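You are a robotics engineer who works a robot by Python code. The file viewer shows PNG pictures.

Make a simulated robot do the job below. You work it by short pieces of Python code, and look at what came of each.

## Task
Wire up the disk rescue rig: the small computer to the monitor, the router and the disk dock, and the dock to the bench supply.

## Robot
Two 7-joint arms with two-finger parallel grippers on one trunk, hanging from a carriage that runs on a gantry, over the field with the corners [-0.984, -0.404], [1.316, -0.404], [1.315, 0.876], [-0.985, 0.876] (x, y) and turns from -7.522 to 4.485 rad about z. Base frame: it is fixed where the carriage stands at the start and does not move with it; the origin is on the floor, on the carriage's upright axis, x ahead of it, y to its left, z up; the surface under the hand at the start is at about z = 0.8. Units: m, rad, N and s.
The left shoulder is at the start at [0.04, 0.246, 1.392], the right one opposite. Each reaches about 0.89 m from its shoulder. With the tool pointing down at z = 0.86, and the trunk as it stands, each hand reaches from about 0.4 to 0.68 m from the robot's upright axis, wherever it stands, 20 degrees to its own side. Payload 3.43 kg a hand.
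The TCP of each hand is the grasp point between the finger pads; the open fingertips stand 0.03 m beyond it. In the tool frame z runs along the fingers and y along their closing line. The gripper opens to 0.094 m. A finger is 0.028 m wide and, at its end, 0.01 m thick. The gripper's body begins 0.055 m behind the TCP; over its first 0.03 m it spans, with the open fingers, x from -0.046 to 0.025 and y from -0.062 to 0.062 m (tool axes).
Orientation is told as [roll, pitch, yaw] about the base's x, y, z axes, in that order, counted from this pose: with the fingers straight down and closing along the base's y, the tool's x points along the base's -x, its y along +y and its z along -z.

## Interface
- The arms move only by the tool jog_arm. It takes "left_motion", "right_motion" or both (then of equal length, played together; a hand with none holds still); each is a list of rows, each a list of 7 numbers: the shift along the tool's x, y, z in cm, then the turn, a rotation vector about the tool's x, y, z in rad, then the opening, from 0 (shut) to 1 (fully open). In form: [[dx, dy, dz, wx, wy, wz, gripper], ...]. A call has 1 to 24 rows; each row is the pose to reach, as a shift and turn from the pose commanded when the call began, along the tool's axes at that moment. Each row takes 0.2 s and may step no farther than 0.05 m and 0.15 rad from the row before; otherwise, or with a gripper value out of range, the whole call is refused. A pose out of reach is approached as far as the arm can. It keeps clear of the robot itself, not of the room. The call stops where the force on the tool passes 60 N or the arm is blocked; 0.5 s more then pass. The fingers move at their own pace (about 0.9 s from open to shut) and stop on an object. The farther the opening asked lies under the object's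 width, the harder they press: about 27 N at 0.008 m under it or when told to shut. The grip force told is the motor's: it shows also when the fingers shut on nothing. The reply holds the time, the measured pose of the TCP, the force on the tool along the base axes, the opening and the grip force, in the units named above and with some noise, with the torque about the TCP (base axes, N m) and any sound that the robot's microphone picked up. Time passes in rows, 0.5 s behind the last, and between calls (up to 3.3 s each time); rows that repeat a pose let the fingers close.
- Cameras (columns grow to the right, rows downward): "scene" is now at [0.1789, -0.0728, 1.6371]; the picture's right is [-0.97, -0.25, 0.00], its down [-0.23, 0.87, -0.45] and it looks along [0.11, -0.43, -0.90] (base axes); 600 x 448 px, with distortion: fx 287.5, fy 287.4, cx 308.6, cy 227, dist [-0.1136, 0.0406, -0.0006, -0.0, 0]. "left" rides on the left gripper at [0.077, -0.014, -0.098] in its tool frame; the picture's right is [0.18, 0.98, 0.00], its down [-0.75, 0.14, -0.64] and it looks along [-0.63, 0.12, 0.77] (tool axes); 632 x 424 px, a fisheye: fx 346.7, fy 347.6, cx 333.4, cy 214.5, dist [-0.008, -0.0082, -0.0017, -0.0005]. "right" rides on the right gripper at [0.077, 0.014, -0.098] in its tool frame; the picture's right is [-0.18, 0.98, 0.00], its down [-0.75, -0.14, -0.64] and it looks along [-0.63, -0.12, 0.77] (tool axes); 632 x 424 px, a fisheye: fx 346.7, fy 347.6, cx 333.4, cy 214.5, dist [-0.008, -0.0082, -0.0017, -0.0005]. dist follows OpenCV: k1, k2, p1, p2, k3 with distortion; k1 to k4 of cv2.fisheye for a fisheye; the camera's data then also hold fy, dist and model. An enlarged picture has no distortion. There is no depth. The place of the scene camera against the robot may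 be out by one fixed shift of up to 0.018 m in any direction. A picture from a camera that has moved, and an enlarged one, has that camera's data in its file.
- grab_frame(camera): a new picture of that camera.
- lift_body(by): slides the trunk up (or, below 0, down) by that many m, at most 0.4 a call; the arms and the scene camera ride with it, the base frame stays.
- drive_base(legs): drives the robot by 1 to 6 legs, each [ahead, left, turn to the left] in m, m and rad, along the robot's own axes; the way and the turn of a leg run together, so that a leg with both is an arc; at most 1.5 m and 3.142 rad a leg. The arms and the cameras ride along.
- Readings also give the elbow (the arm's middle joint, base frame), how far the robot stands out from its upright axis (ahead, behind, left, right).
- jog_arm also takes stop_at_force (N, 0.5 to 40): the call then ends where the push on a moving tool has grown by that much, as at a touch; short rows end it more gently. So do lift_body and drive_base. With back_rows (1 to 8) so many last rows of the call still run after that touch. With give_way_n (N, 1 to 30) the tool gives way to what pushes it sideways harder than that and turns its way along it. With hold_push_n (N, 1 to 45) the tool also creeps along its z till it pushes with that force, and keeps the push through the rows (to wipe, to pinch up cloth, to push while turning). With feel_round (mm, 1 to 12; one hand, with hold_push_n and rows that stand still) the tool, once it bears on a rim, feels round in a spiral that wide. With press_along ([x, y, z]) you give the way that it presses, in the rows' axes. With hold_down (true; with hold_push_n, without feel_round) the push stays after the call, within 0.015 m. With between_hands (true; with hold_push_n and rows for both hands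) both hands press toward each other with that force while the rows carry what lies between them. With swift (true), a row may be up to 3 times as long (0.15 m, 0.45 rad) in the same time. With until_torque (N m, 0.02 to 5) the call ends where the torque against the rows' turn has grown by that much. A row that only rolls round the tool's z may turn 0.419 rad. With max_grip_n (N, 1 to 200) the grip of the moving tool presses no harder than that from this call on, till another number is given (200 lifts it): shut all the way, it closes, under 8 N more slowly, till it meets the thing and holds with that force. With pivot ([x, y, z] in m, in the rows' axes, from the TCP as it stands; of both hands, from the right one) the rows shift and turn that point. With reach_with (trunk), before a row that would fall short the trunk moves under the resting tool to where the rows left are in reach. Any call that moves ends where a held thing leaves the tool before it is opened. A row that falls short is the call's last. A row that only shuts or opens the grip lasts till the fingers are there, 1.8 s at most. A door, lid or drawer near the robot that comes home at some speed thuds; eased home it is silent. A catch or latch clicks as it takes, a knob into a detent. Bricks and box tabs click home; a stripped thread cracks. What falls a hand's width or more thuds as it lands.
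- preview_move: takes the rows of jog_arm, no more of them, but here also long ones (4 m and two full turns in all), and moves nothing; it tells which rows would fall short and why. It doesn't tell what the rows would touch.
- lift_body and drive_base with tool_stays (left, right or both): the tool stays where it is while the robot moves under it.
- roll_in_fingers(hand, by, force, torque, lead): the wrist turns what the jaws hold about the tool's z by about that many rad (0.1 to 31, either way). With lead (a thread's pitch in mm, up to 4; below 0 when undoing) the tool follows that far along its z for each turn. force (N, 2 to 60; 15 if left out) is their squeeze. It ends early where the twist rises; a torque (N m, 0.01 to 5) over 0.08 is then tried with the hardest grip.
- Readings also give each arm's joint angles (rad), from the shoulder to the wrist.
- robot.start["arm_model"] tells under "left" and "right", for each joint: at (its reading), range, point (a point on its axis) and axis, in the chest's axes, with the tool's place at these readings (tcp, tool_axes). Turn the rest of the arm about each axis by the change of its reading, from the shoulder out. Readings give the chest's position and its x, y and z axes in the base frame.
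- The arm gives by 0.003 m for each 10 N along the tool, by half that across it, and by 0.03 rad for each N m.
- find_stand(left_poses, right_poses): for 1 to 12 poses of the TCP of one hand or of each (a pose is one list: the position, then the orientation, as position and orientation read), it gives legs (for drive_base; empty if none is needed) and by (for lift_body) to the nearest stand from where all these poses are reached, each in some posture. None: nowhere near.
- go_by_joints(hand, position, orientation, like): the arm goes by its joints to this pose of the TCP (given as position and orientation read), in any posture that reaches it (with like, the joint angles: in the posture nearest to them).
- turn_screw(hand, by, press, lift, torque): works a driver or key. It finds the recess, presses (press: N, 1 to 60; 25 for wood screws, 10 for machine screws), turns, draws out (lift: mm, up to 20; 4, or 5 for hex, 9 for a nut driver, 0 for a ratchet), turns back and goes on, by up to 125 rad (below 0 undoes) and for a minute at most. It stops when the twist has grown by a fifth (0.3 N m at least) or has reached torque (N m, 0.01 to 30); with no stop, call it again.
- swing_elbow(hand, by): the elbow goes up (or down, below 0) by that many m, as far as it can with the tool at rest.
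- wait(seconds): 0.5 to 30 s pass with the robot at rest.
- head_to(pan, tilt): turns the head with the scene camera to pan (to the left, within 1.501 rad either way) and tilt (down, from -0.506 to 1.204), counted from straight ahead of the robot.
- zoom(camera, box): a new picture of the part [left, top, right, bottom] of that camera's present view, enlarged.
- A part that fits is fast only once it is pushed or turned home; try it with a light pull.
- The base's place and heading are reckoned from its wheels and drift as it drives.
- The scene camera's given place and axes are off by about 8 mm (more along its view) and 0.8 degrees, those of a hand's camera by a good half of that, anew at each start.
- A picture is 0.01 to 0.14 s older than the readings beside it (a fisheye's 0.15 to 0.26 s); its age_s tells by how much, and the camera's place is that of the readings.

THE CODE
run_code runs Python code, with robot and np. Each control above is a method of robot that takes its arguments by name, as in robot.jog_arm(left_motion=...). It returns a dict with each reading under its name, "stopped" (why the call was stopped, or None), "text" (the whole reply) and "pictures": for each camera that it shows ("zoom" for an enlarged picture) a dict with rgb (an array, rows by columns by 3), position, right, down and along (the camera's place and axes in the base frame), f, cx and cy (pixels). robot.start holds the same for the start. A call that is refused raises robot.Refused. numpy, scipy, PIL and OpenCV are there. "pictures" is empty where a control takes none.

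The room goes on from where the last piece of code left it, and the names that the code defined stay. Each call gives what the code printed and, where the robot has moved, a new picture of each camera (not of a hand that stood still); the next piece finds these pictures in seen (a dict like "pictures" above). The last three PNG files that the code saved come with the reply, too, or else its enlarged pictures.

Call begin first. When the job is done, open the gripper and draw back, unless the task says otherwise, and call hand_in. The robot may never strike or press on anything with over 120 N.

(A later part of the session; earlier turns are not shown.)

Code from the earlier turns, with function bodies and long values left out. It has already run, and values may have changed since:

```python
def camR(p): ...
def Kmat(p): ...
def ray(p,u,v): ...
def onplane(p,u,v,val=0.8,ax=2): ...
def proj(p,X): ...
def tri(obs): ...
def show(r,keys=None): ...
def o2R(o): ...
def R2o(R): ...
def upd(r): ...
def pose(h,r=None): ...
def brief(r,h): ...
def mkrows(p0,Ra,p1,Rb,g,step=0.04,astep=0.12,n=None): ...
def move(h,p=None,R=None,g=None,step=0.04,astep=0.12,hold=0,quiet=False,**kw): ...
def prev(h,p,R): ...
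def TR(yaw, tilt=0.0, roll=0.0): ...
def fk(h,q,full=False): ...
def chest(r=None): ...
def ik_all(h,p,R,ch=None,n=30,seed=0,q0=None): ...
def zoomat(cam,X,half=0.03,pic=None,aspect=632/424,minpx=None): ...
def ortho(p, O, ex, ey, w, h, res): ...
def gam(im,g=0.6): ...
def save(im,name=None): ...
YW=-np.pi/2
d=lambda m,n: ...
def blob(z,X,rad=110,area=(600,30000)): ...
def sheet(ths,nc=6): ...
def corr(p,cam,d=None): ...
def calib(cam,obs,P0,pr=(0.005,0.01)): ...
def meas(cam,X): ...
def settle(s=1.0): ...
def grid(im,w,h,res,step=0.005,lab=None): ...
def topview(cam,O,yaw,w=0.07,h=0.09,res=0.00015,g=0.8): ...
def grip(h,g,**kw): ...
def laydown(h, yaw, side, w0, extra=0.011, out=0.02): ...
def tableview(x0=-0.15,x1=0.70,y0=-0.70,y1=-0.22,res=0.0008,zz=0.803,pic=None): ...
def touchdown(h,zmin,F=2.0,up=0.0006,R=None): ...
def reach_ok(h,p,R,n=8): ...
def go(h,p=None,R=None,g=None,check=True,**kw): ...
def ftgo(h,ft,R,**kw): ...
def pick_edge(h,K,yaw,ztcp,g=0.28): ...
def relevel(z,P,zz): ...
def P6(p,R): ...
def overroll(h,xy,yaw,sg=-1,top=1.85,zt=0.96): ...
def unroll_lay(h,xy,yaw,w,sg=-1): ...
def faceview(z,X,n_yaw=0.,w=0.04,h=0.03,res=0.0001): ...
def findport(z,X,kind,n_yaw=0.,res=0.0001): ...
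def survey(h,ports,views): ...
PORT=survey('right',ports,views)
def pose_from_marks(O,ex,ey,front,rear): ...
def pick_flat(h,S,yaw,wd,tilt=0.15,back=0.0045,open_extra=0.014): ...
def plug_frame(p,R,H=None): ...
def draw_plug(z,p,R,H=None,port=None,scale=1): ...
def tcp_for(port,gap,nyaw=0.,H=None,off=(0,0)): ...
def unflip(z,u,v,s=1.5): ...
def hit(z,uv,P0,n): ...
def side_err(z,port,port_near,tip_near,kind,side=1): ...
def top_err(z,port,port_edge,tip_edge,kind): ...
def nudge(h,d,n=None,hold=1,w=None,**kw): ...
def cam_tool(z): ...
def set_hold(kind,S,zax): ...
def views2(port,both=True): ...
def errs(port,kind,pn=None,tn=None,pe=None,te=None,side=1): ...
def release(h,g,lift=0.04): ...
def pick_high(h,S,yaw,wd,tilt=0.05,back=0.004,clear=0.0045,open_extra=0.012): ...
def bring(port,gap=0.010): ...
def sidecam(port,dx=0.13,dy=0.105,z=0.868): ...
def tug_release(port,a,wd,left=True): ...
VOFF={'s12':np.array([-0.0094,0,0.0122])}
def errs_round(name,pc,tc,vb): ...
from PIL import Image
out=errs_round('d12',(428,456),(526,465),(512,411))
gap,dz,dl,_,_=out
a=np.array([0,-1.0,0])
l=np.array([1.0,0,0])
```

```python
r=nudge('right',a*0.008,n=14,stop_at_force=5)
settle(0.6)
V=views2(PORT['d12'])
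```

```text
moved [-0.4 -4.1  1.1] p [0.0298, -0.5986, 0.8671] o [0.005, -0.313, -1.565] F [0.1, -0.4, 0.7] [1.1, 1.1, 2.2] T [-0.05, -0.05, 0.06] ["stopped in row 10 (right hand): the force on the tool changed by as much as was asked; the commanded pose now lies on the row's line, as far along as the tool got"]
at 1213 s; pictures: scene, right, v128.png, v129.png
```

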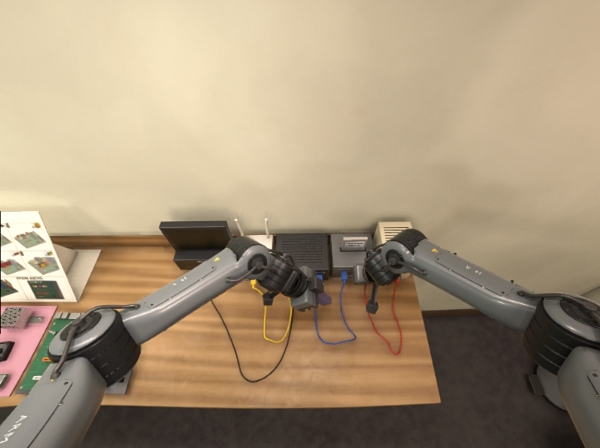

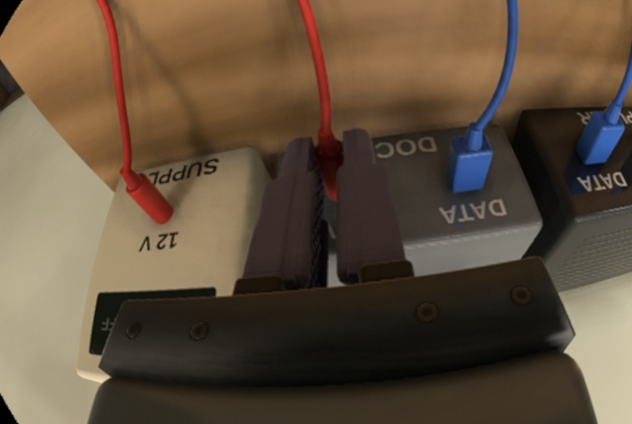

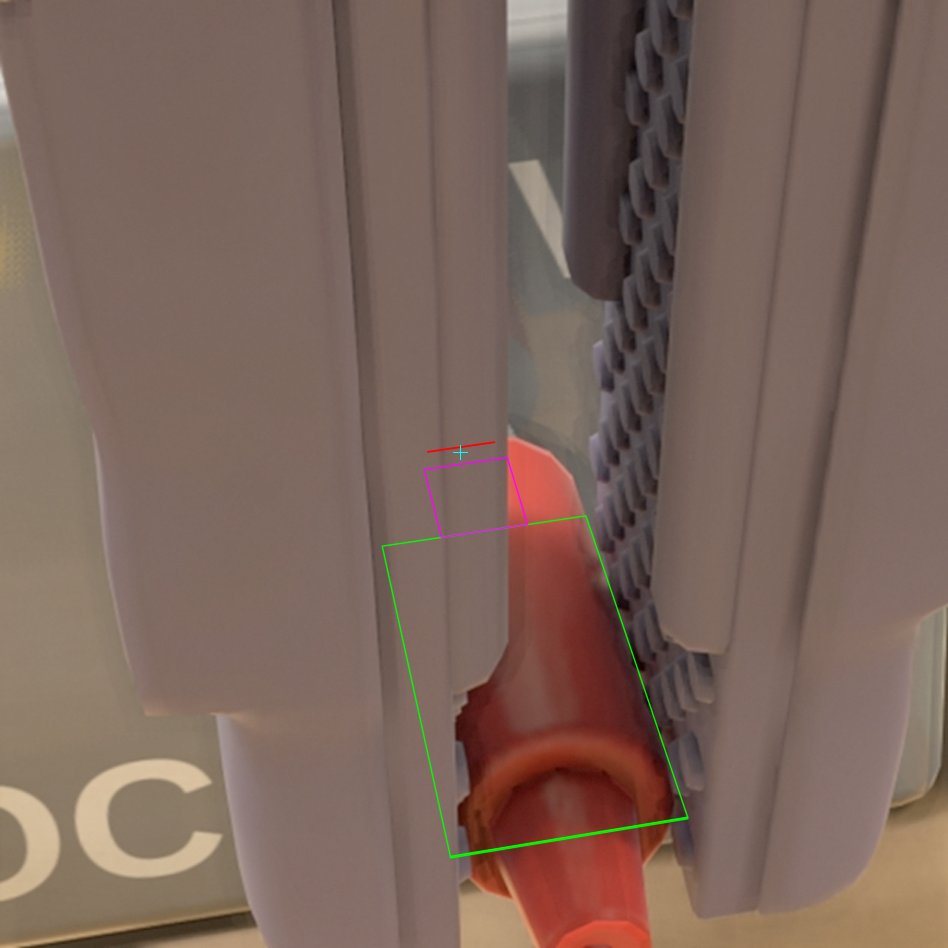

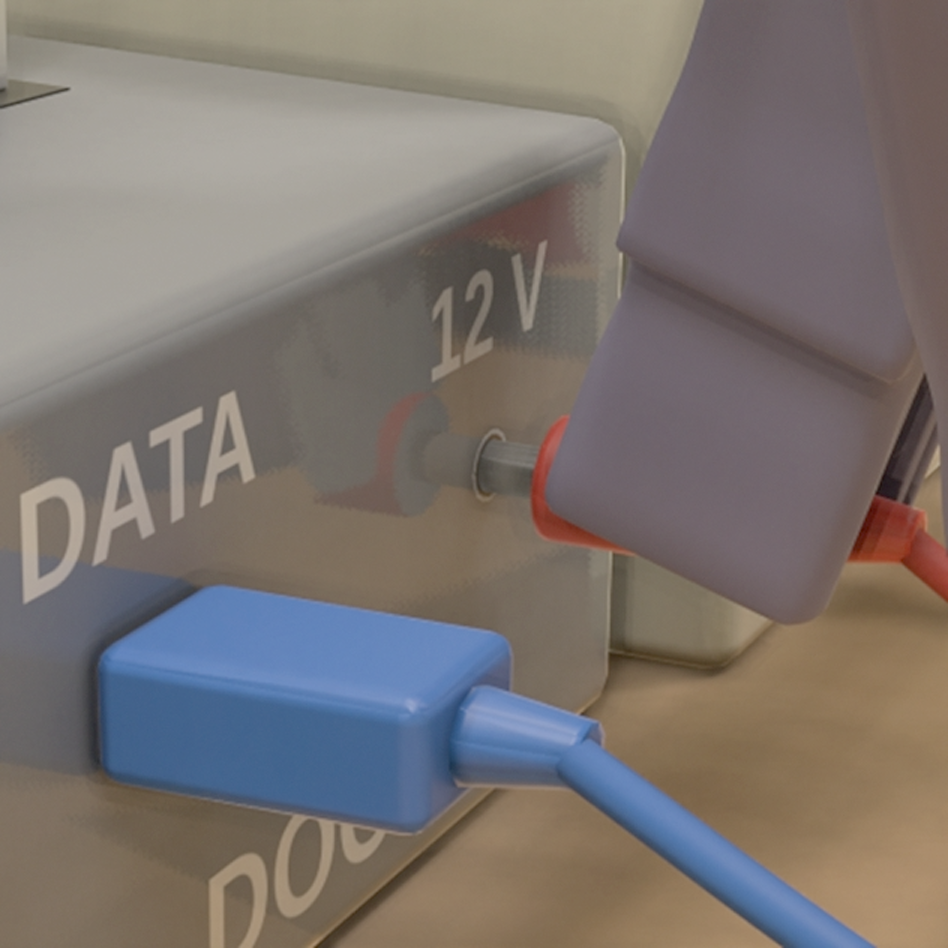

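```python
r=nudge('right',a*0.010+np.array([0,0,0.0002]),n=16,stop_at_force=10)
settle(0.6)
V=views2(PORT['d12'])
```

```text
moved [ 1.2 -2.3 -1.6] p [0.031, -0.6009, 0.8655] o [0.001, -0.312, -1.563] F [0.7, 3.7, 4.1] [0.8, 2.9, 3.8] T [-0.06, 0.01, 0.01] ["stopped in row 13 (right hand): the force on the tool changed by as much as was asked; the commanded pose now lies on the row's line, as far along as the tool got"]
at 1218 s; pictures: scene, v130.png, v131.png
```

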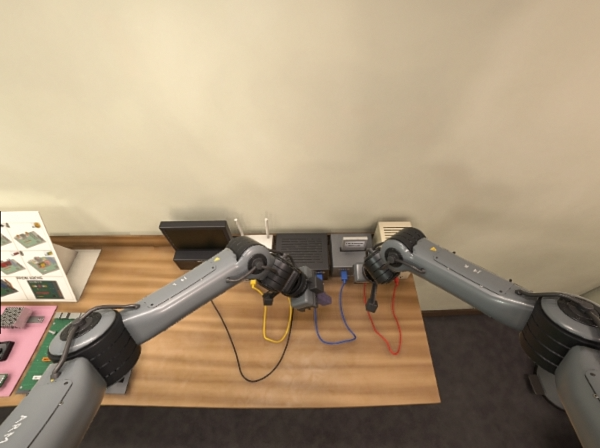

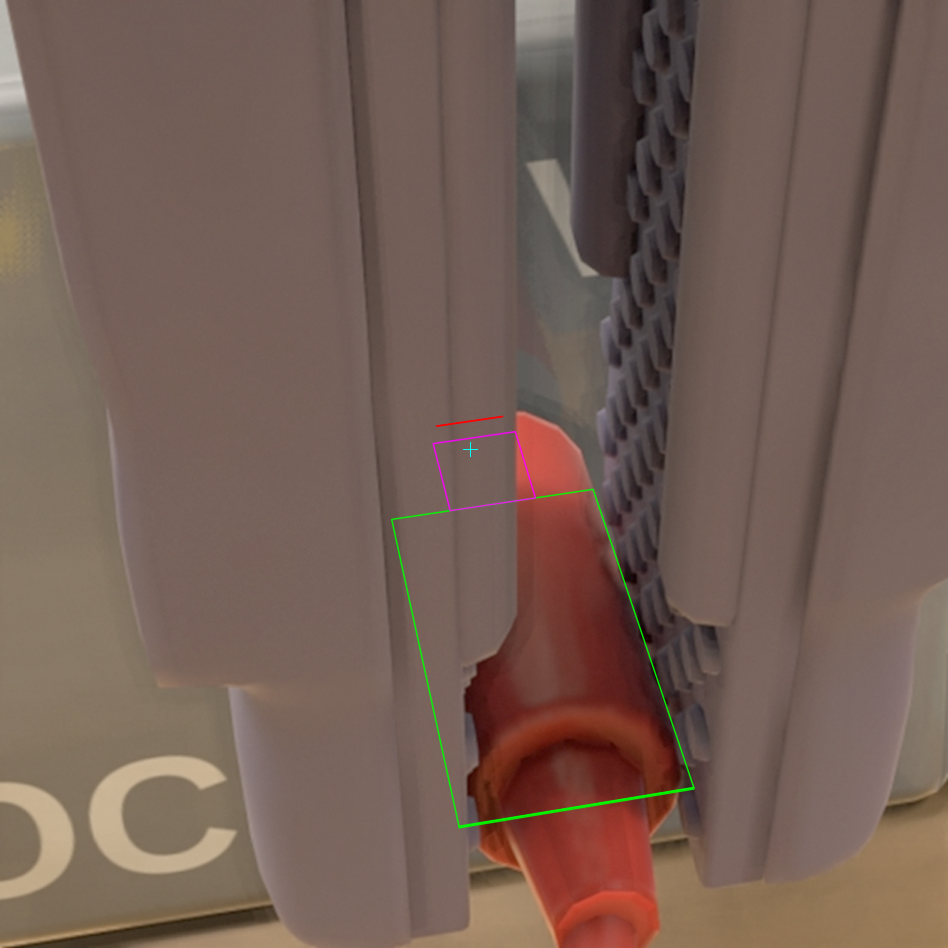

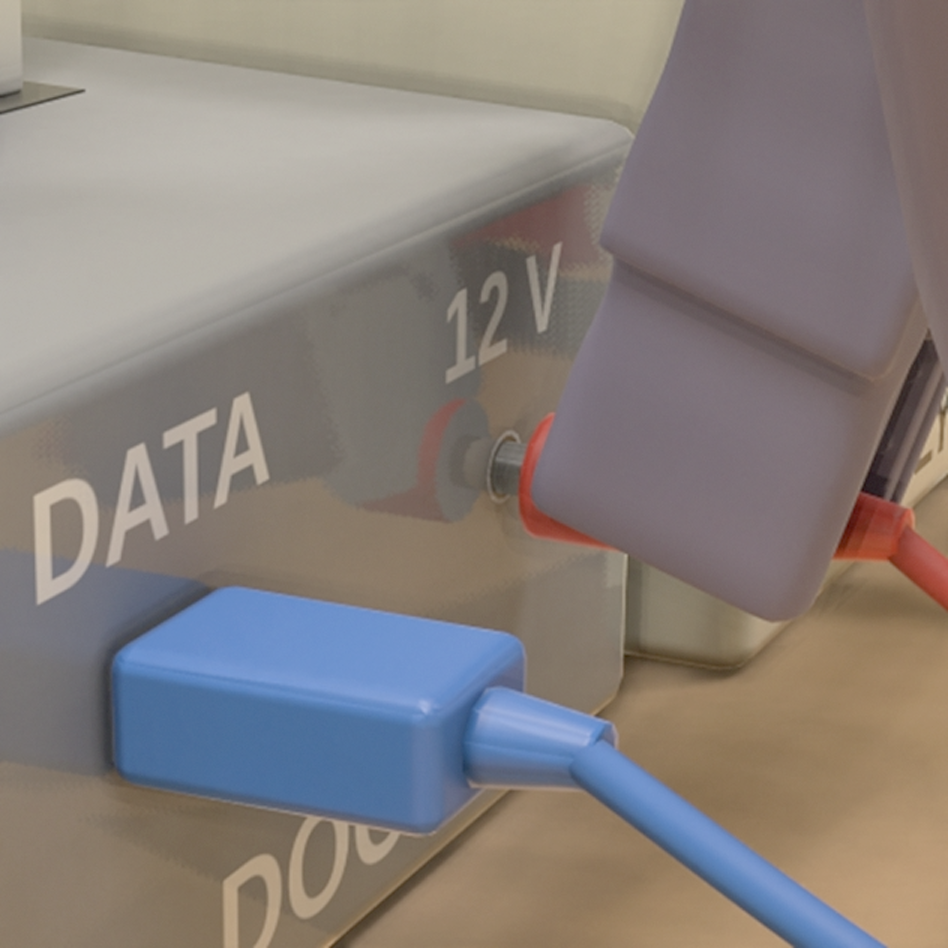

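```python
r=nudge('right',a*0.013+np.array([0,0,0.0008]),n=20,stop_at_force=18)
settle(0.6)
V=views2(PORT['d12'])
```

```text
moved [-1.2 -5.4  0.6] p [0.0298, -0.6063, 0.866] o [0.001, -0.295, -1.561] F [-0.3, 16.8, 8.0] [0.8, 17.3, 9.1] T [0.25, 0.02, -0.05] ['heard: snap']
at 1224 s; pictures: scene, right, v132.png, v133.png
```

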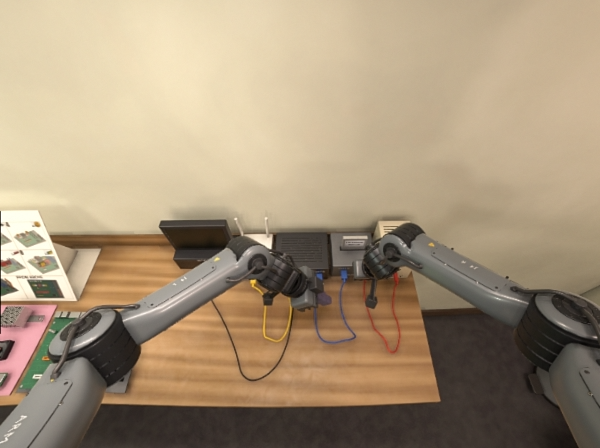

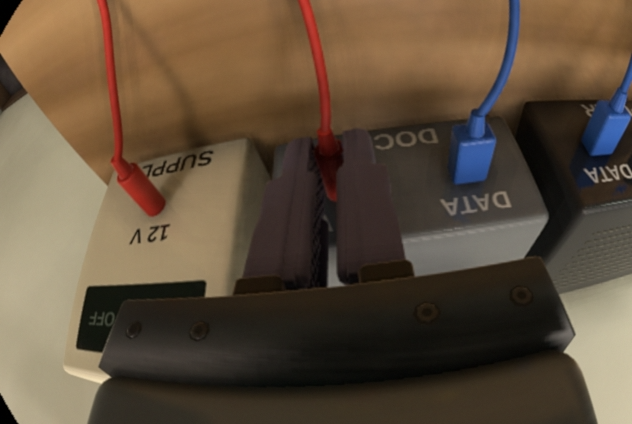

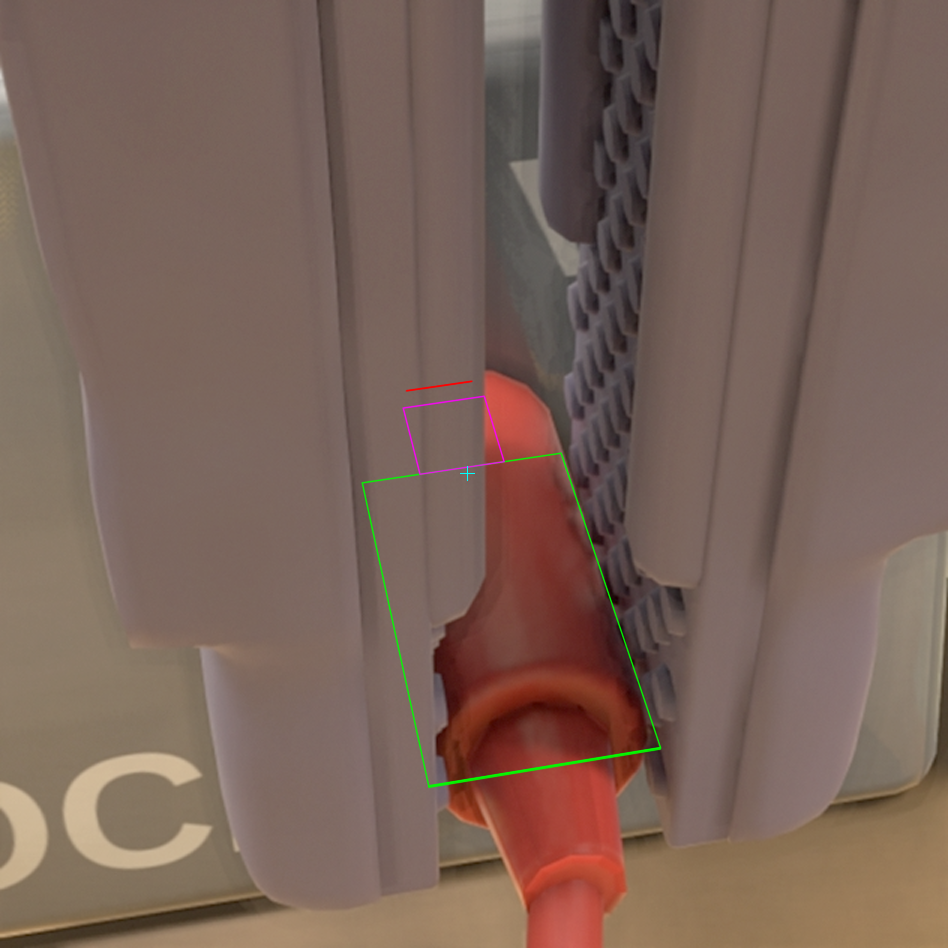

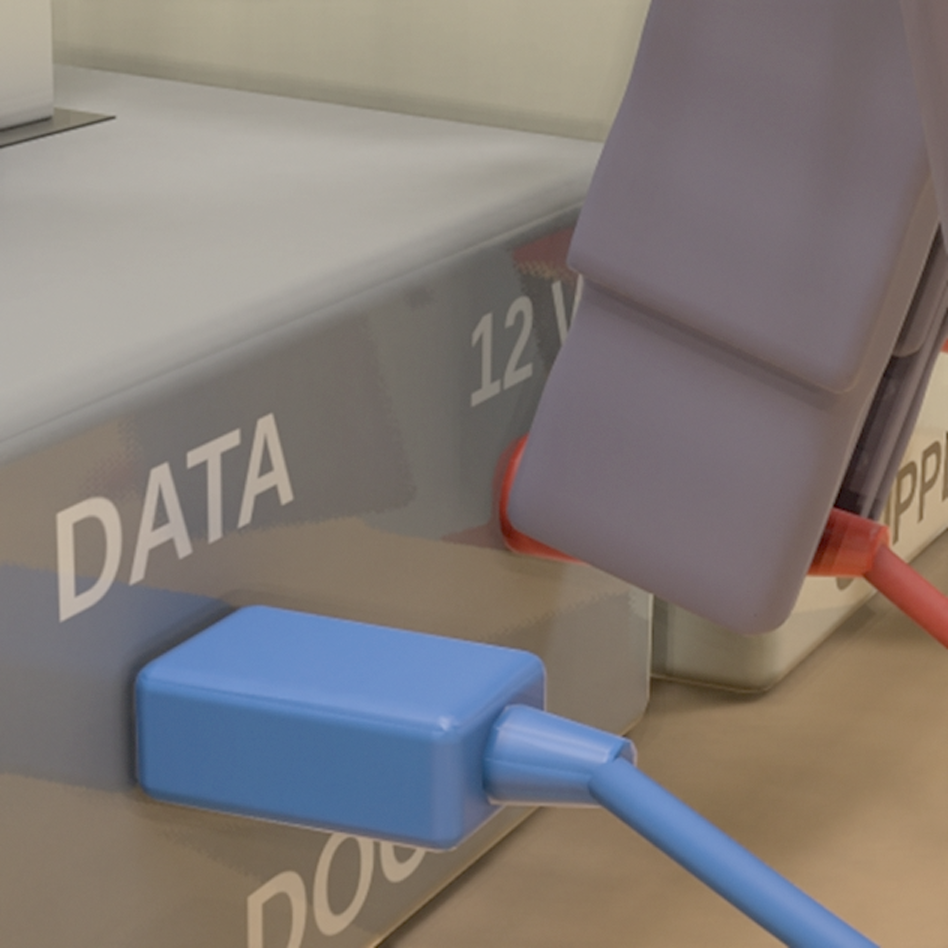

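```python
def F(h='right'):
    r=settle(0.6); return np.array(r[h+'_mean force'])
for i in range(9):
    f=F()
    if f[1]<-1.5: break
    st=0.002 if f[1]>6 else 0.001
    nudge('right',-a*st+np.array([0,0,np.clip(f[2]*0.0001,-0.0005,0.0005)]),n=2)
print(F(),pose('right')[0])
V=views2(PORT['d12'])
```

```text
moved [ 0.   0.  -0.1] p [0.0298, -0.6064, 0.8659] o [0.001, -0.295, -1.561] F [0.3, 12.8, 4.0] [0.8, 11.8, 4.0] T [0.25, -0.01, 0.0] []
moved [-0.1  0.1  0. ] p [0.0297, -0.6063, 0.8659] o [0.001, -0.297, -1.564] F [0.9, 8.2, -0.3] [1.2, 8.1, 0.0] T [0.26, -0.04, -0.04] []
moved [ 0.1  0.2 -0.2] p [0.0298, -0.6061, 0.8657] o [0.0, -0.304, -1.565] F [0.9, 4.9, 0.8] [0.4, 3.3, -0.5] T [0.14, -0.03, -0.04] []
moved [-0.2  0.   0. ] p [0.0296, -0.6061, 0.8657] o [0.004, -0.305, -1.564] F [2.1, 0.2, -2.1] [2.2, 0.6, -2.4] T [0.19, -0.02, 0.02] []
moved [0.1 0.  0. ] p [0.0297, -0.6061, 0.8657] o [0.001, -0.306, -1.566] F [0.6, 1.3, -1.8] [-0.1, 1.6, -2.3] T [0.16, -0.01, 0.01] []
moved [-0.1  0.1 -0.1] p [0.0297, -0.606, 0.8656] o [0.003, -0.308, -1.565] F [1.0, 3.4, -0.4] [1.3, 2.5, -0.2] T [0.14, 0.0, 0.02] []
moved [ 0.1  0.2 -0.1] p [0.0298, -0.6059, 0.8655] o [0.001, -0.311, -1.566] F [-0.3, -1.3, -1.7] [0.3, -2.7, -1.4] T [0.02, -0.03, -0.04] []
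[ 0.09 -2.69 -0.97] [ 0.0298 -0.6059  0.8655]
at 1240 s; pictures: scene, v134.png, v135.png
```

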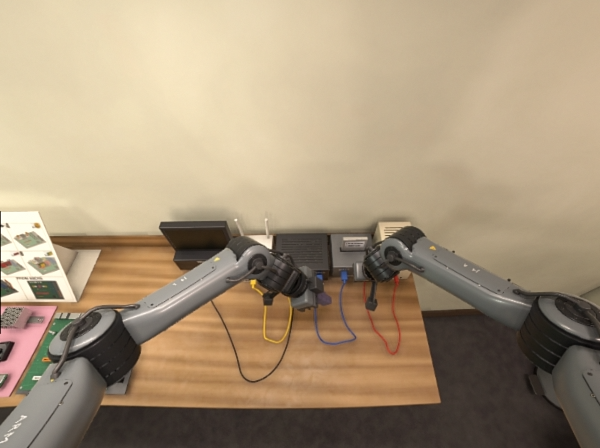

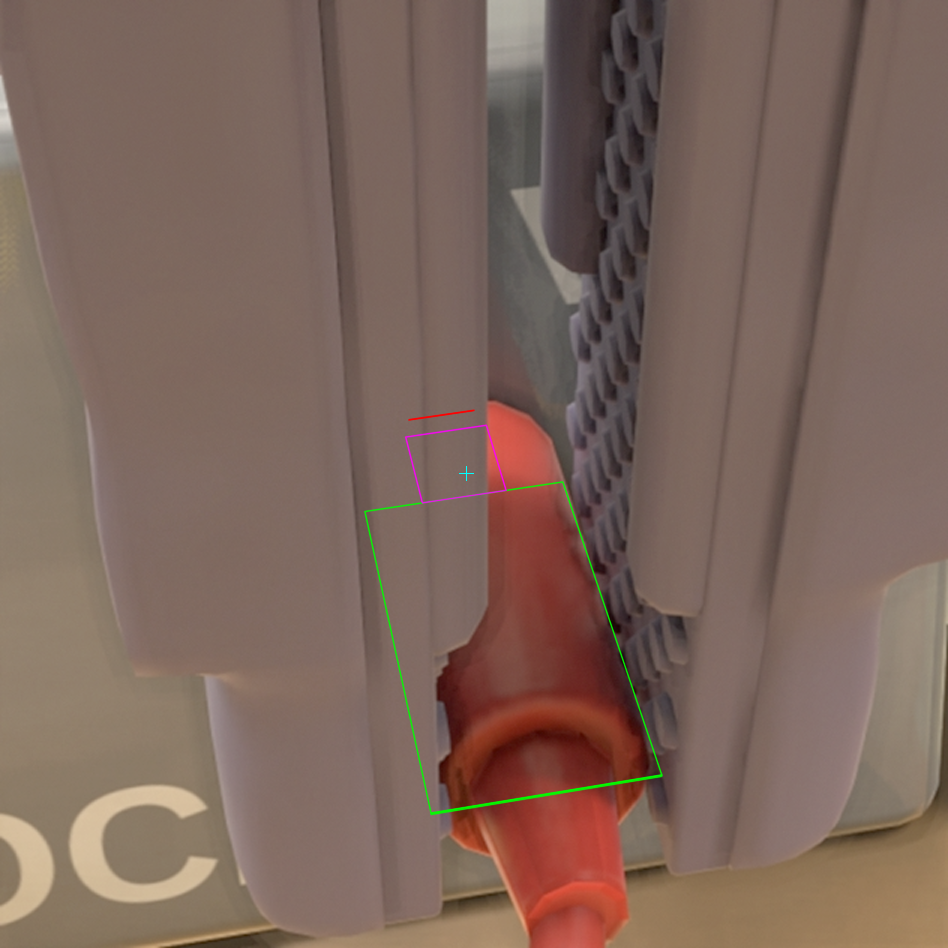

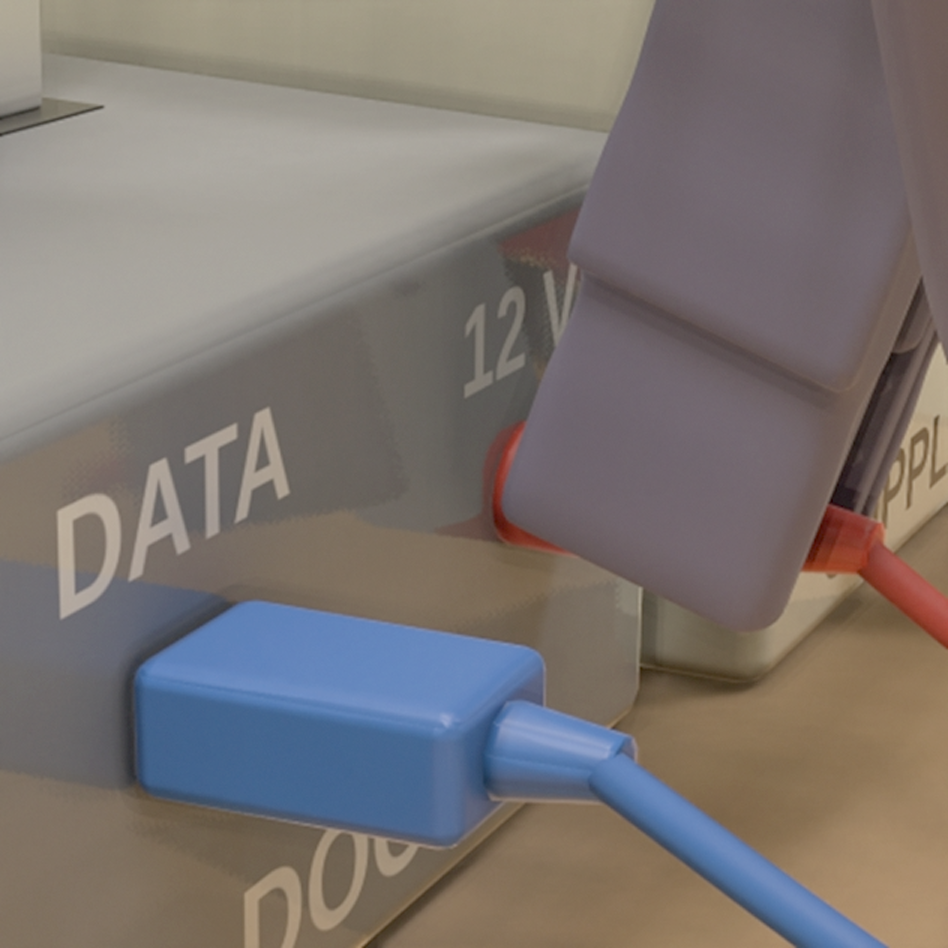

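```python
nudge('right',a*0.006,n=10,stop_at_force=10)
print(F())
nudge('right',-a*0.0015,n=2)
print(F())
grip('right',0.28)
settle(0.6)
pr,Rr=pose('right')
go('right',pr-Rr[:,2]*0.035+np.array([0,0.004,0]),Rr)
settle(0.6)
V=views2(PORT['d12'])
```

```text
moved [-0.1 -0.4  0.4] p [0.0297, -0.6063, 0.8659] o [0.0, -0.297, -1.564] F [1.6, 2.0, -1.0] [0.6, 2.1, -2.0] T [0.13, -0.02, 0.02] ["stopped in row 11 (right hand): the force on the tool changed by as much as was asked; the commanded pose now lies on the row's line, as far along as the tool got"]
[ 0.17  2.03 -1.86]
moved [ 0.   0.1 -0.1] p [0.0297, -0.6062, 0.8658] o [0.001, -0.301, -1.564] F [-0.5, 1.1, -1.4] [-0.2, 0.0, -0.2] T [0.02, -0.02, -0.01] []
[-0.05 -0.01 -0.26]
t=1247.6 right p=[0.0297, -0.6071, 0.8664] o=[0.001, -0.301, -1.564] F=[0.4, 0.3, 0.4] T=[0.01, 0.01, -0.01] w=0.0263 gf=0.0 stopped=None
at 1250 s; pictures: scene, right, v136.png, v137.png
```

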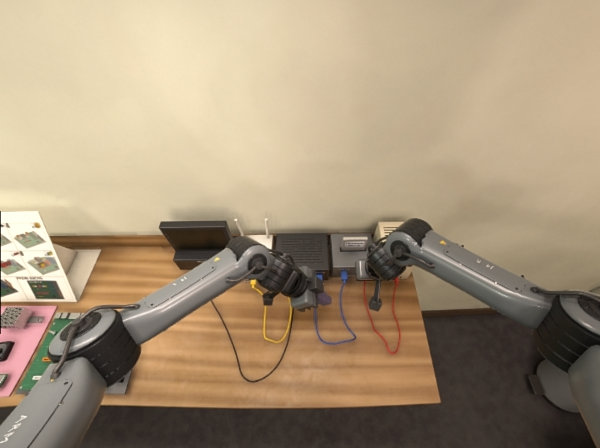

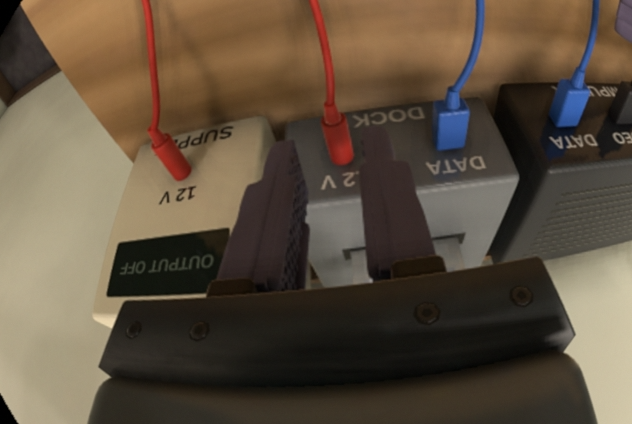

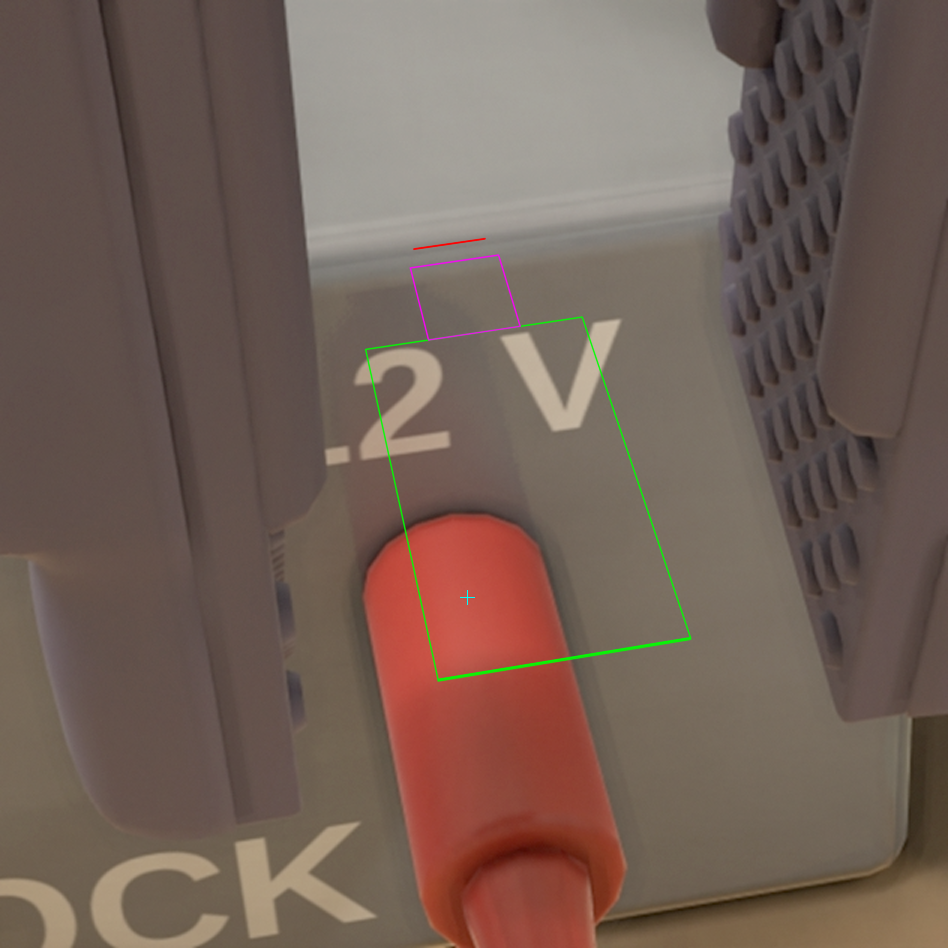

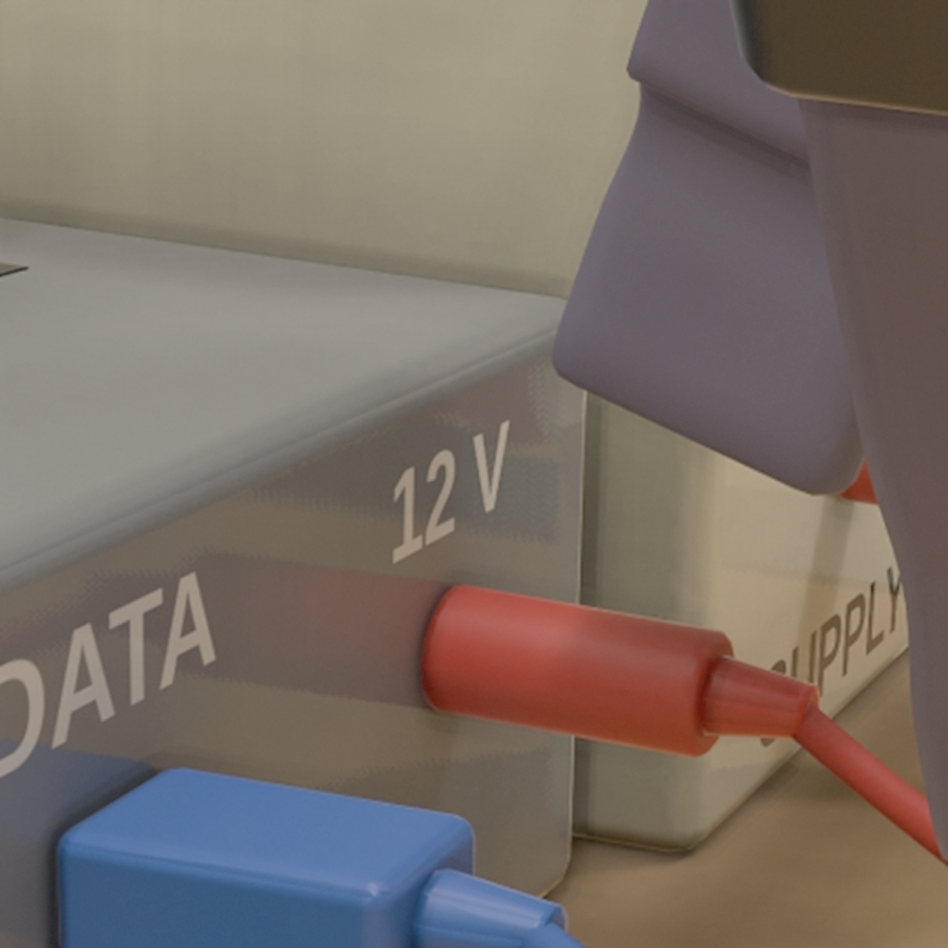

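```python
pl,Rl=pose('left')
go('left',pl+np.array([0,0,0.08]),Rl)
go('left',np.array([0.50,-0.43,1.02]),TR(-np.pi/2-0.6,0.3))
pr,Rr=pose('right')
go('right',np.array([0.03,-0.54,0.97]),Rr)
print(robot.find_stand(right_poses=[[0.25,-0.60,0.94,0,-0.45,0.0]])['text'])
```

```text
legs: [[0.075, 0.075, 0.0]]
by: 0.0
at 1257 s; pictures: scene, right, left
```

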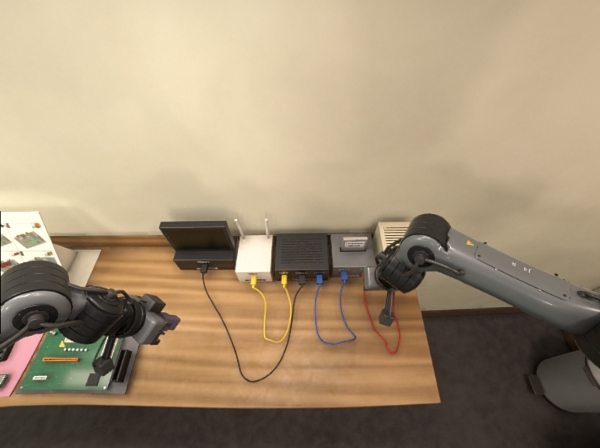

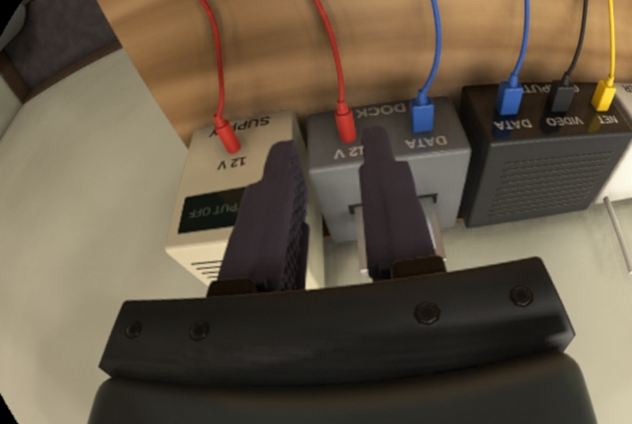

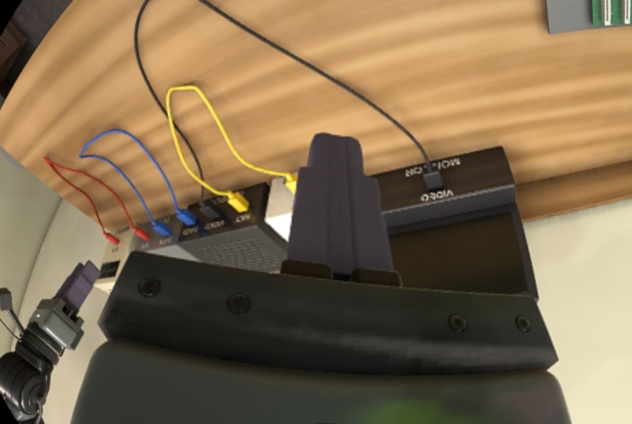

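```python
r=robot.drive_base(legs=[[0.075,0.09,0]]); upd(r)
print(r['stopped'], r['robot x, y, heading'], pose('right')[0], pose('left')[0], r['right_joint angles'])
grip('right',1.0)
try:
    go('right',np.array([0.20,-0.585,0.98]),TR(0.0,0.35))
except Exception as e: print(e)
r=settle(0.6); print(pose('right')[0], r['right_joint angles'], r['right_elbow'])
```

```text
None [0.2892, -0.0789, -1.584] [ 0.1157 -0.6134  0.9703] [ 0.5868 -0.5025  1.0239] [1.223, 0.639, -1.47, 1.679, -1.302, -0.536, 2.494]
t=1260.7 right p=[0.1158, -0.6133, 0.9701] o=[0.001, -0.301, -1.564] F=[-0.7, -0.6, 0.8] T=[-0.02, 0.0, 0.0] w=0.094 gf=0.1 stopped=None
[ 0.2012 -0.5841  0.9811] [1.332, 0.571, -1.588, 1.59, -1.138, -0.007, 0.965] [-0.1133, -0.4138, 1.2781]
at 1266 s; pictures: scene, right, left
```

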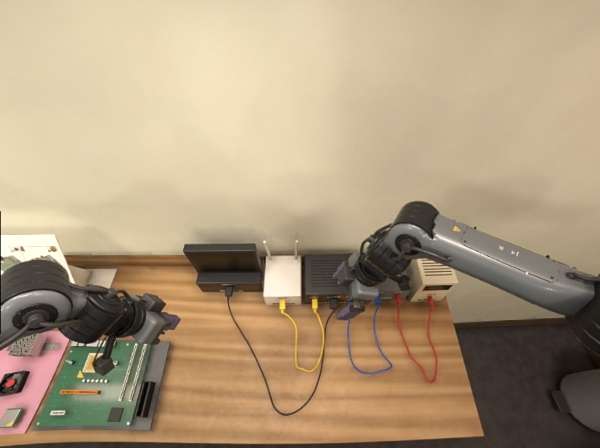

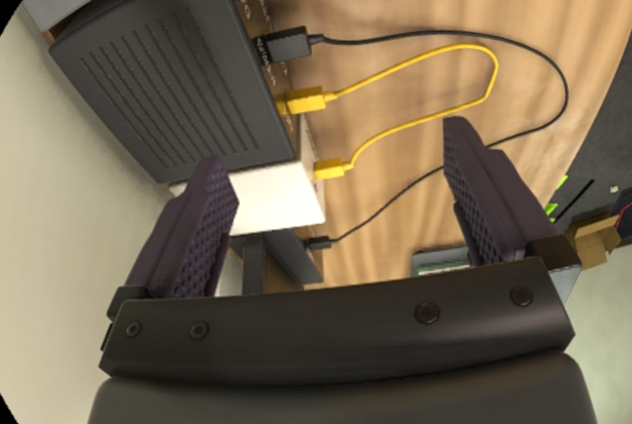

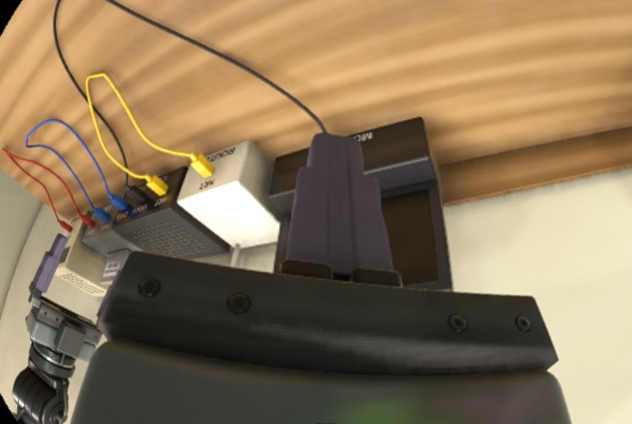

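```python
go('right',np.array([0.315,-0.612,0.955]),TR(0.0,0.35),g=0.7)
settle(1.0)
for n in ('rout','cnet','mon'):
    try:
        z=zoomat('right',PORT[n]+np.array([0,0.012,0]),0.025)
        print(type(z))
        im=z['rgb'] if isinstance(z,dict) else z
        Image.fromarray(im).save(n+'.png')
    except Exception as e: print(n,e)
```

```text
<class 'dict'>
<class 'dict'>
<class 'dict'>
at 1269 s; pictures: scene, right, rout.png, cnet.png, mon.png
```

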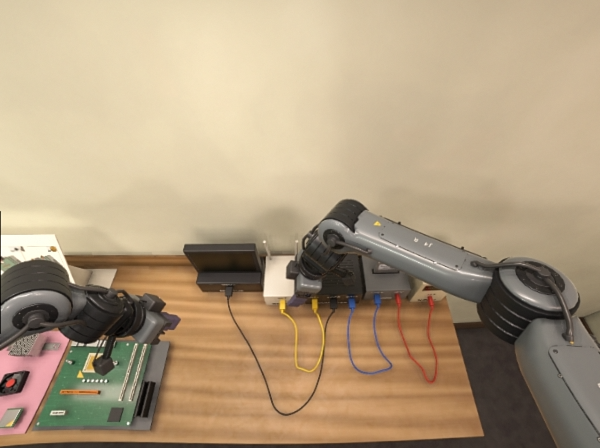

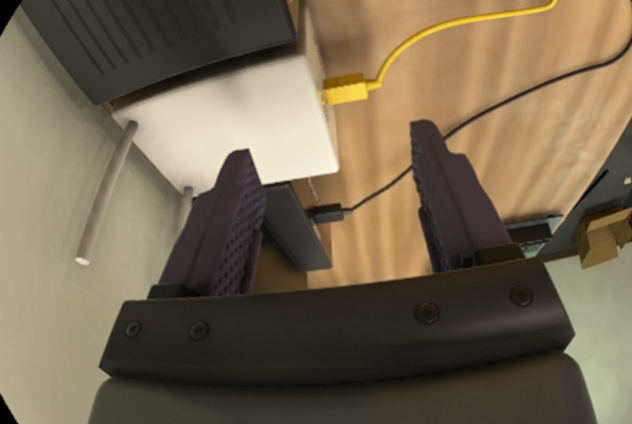

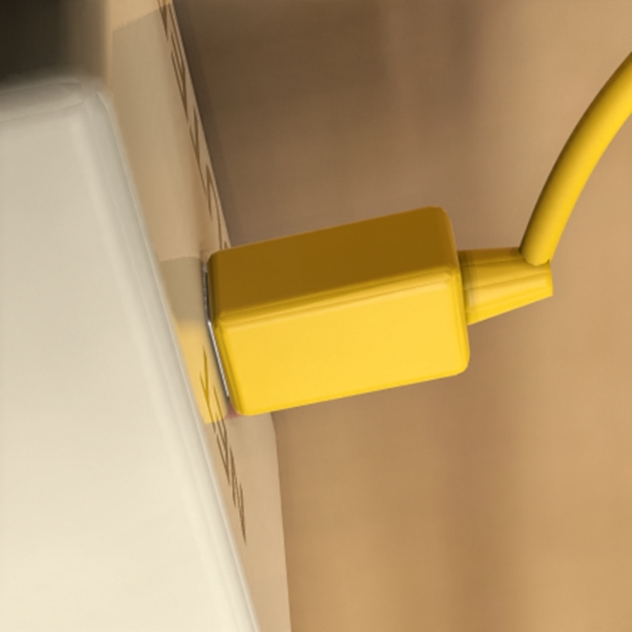

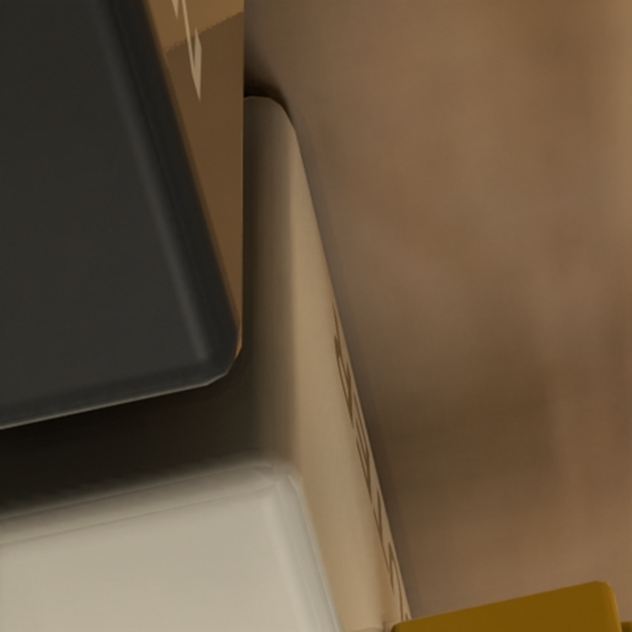

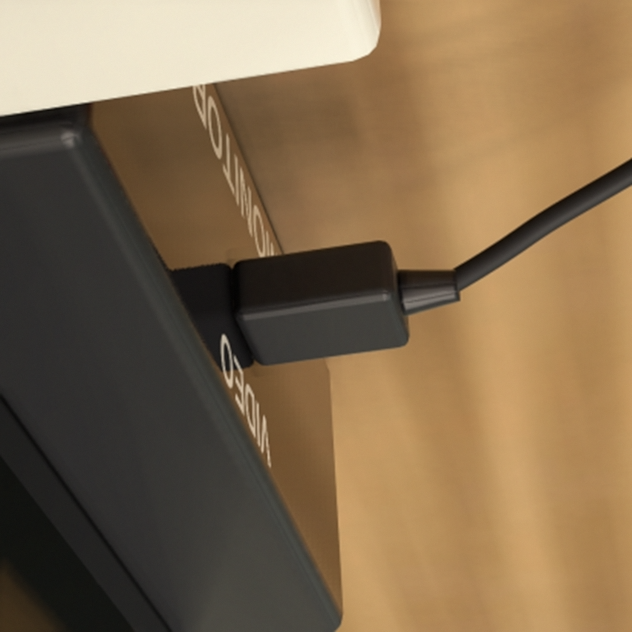

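```python
go('right',np.array([0.315-0.092,-0.612,0.955]),TR(0.0,0.35))
settle(1.0)
z=zoomat('right',PORT['cnet']+np.array([0,0.012,0]),0.025); Image.fromarray(z['rgb']).save('cnet.png')
go('right',np.array([0.14,-0.605,0.975]),TR(0.0,0.25))
settle(1.0)
z=zoomat('right',PORT['cvid']+np.array([0,0.012,0]),0.025); Image.fromarray(z['rgb']).save('cvid.png')
z=zoomat('right',PORT['cdat']+np.array([0,0.012,0]),0.025); Image.fromarray(z['rgb']).save('cdat.png')
```

```text
at 1275 s; pictures: scene, right, cnet.png, cvid.png, cdat.png
```

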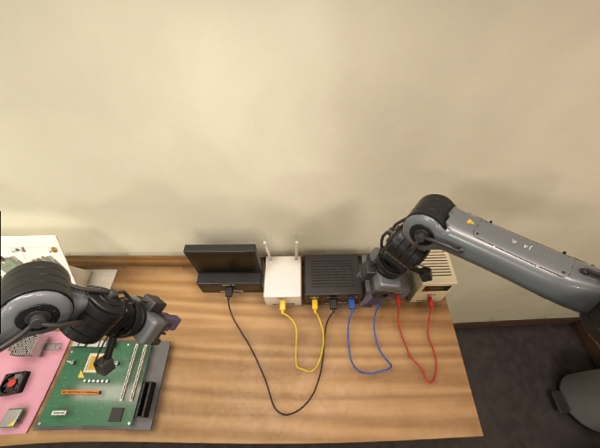

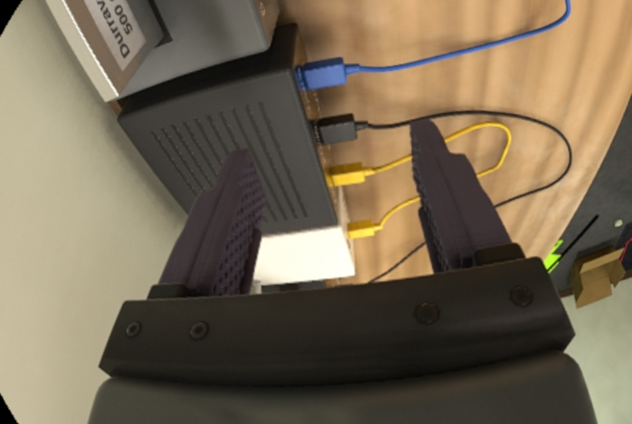

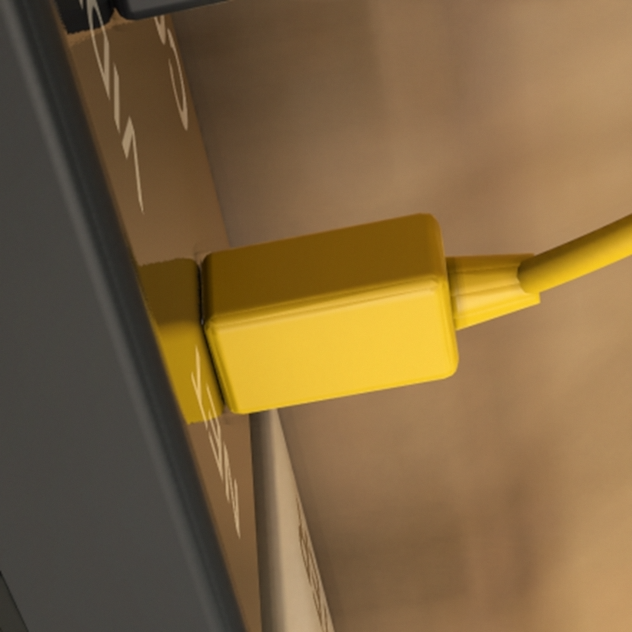

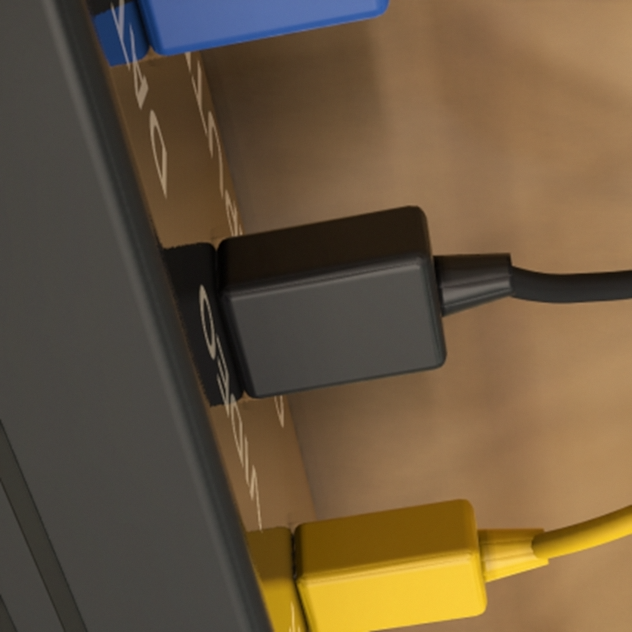

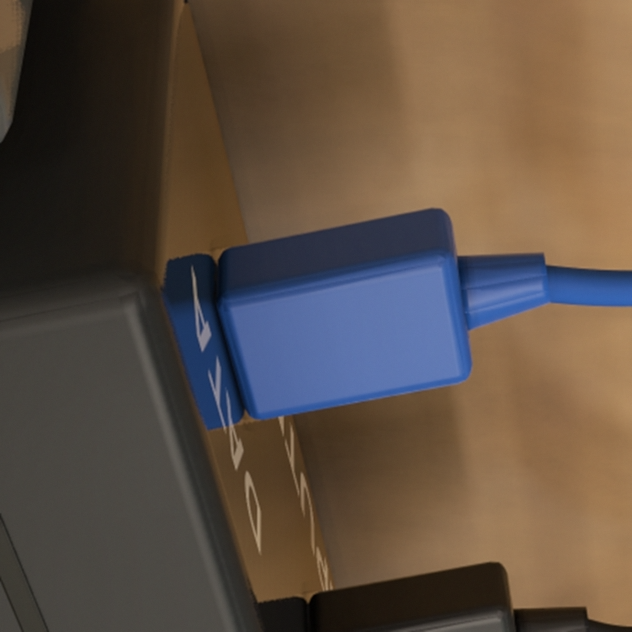

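```python
go('right',np.array([0.22,-0.54,0.98]),TR(YW,0.2),g=0.33)
pl,Rl=pose('left')
go('left',np.array([0.56,-0.45,1.08]),Rl)
print(robot.find_stand(right_poses=[[0.36,-0.605,0.868,0,-0.2,-1.571],[0.36,-0.585,0.92,0,-0.2,-1.571]])['text'])
r=settle(0.5); print(r['left_elbow'], r['robot x, y, heading'])
```

```text
legs: []
by: -0.2
[0.8493, -0.2476, 1.3112] [0.2896, -0.0791, -1.584]
at 1281 s; pictures: scene, right, left
```

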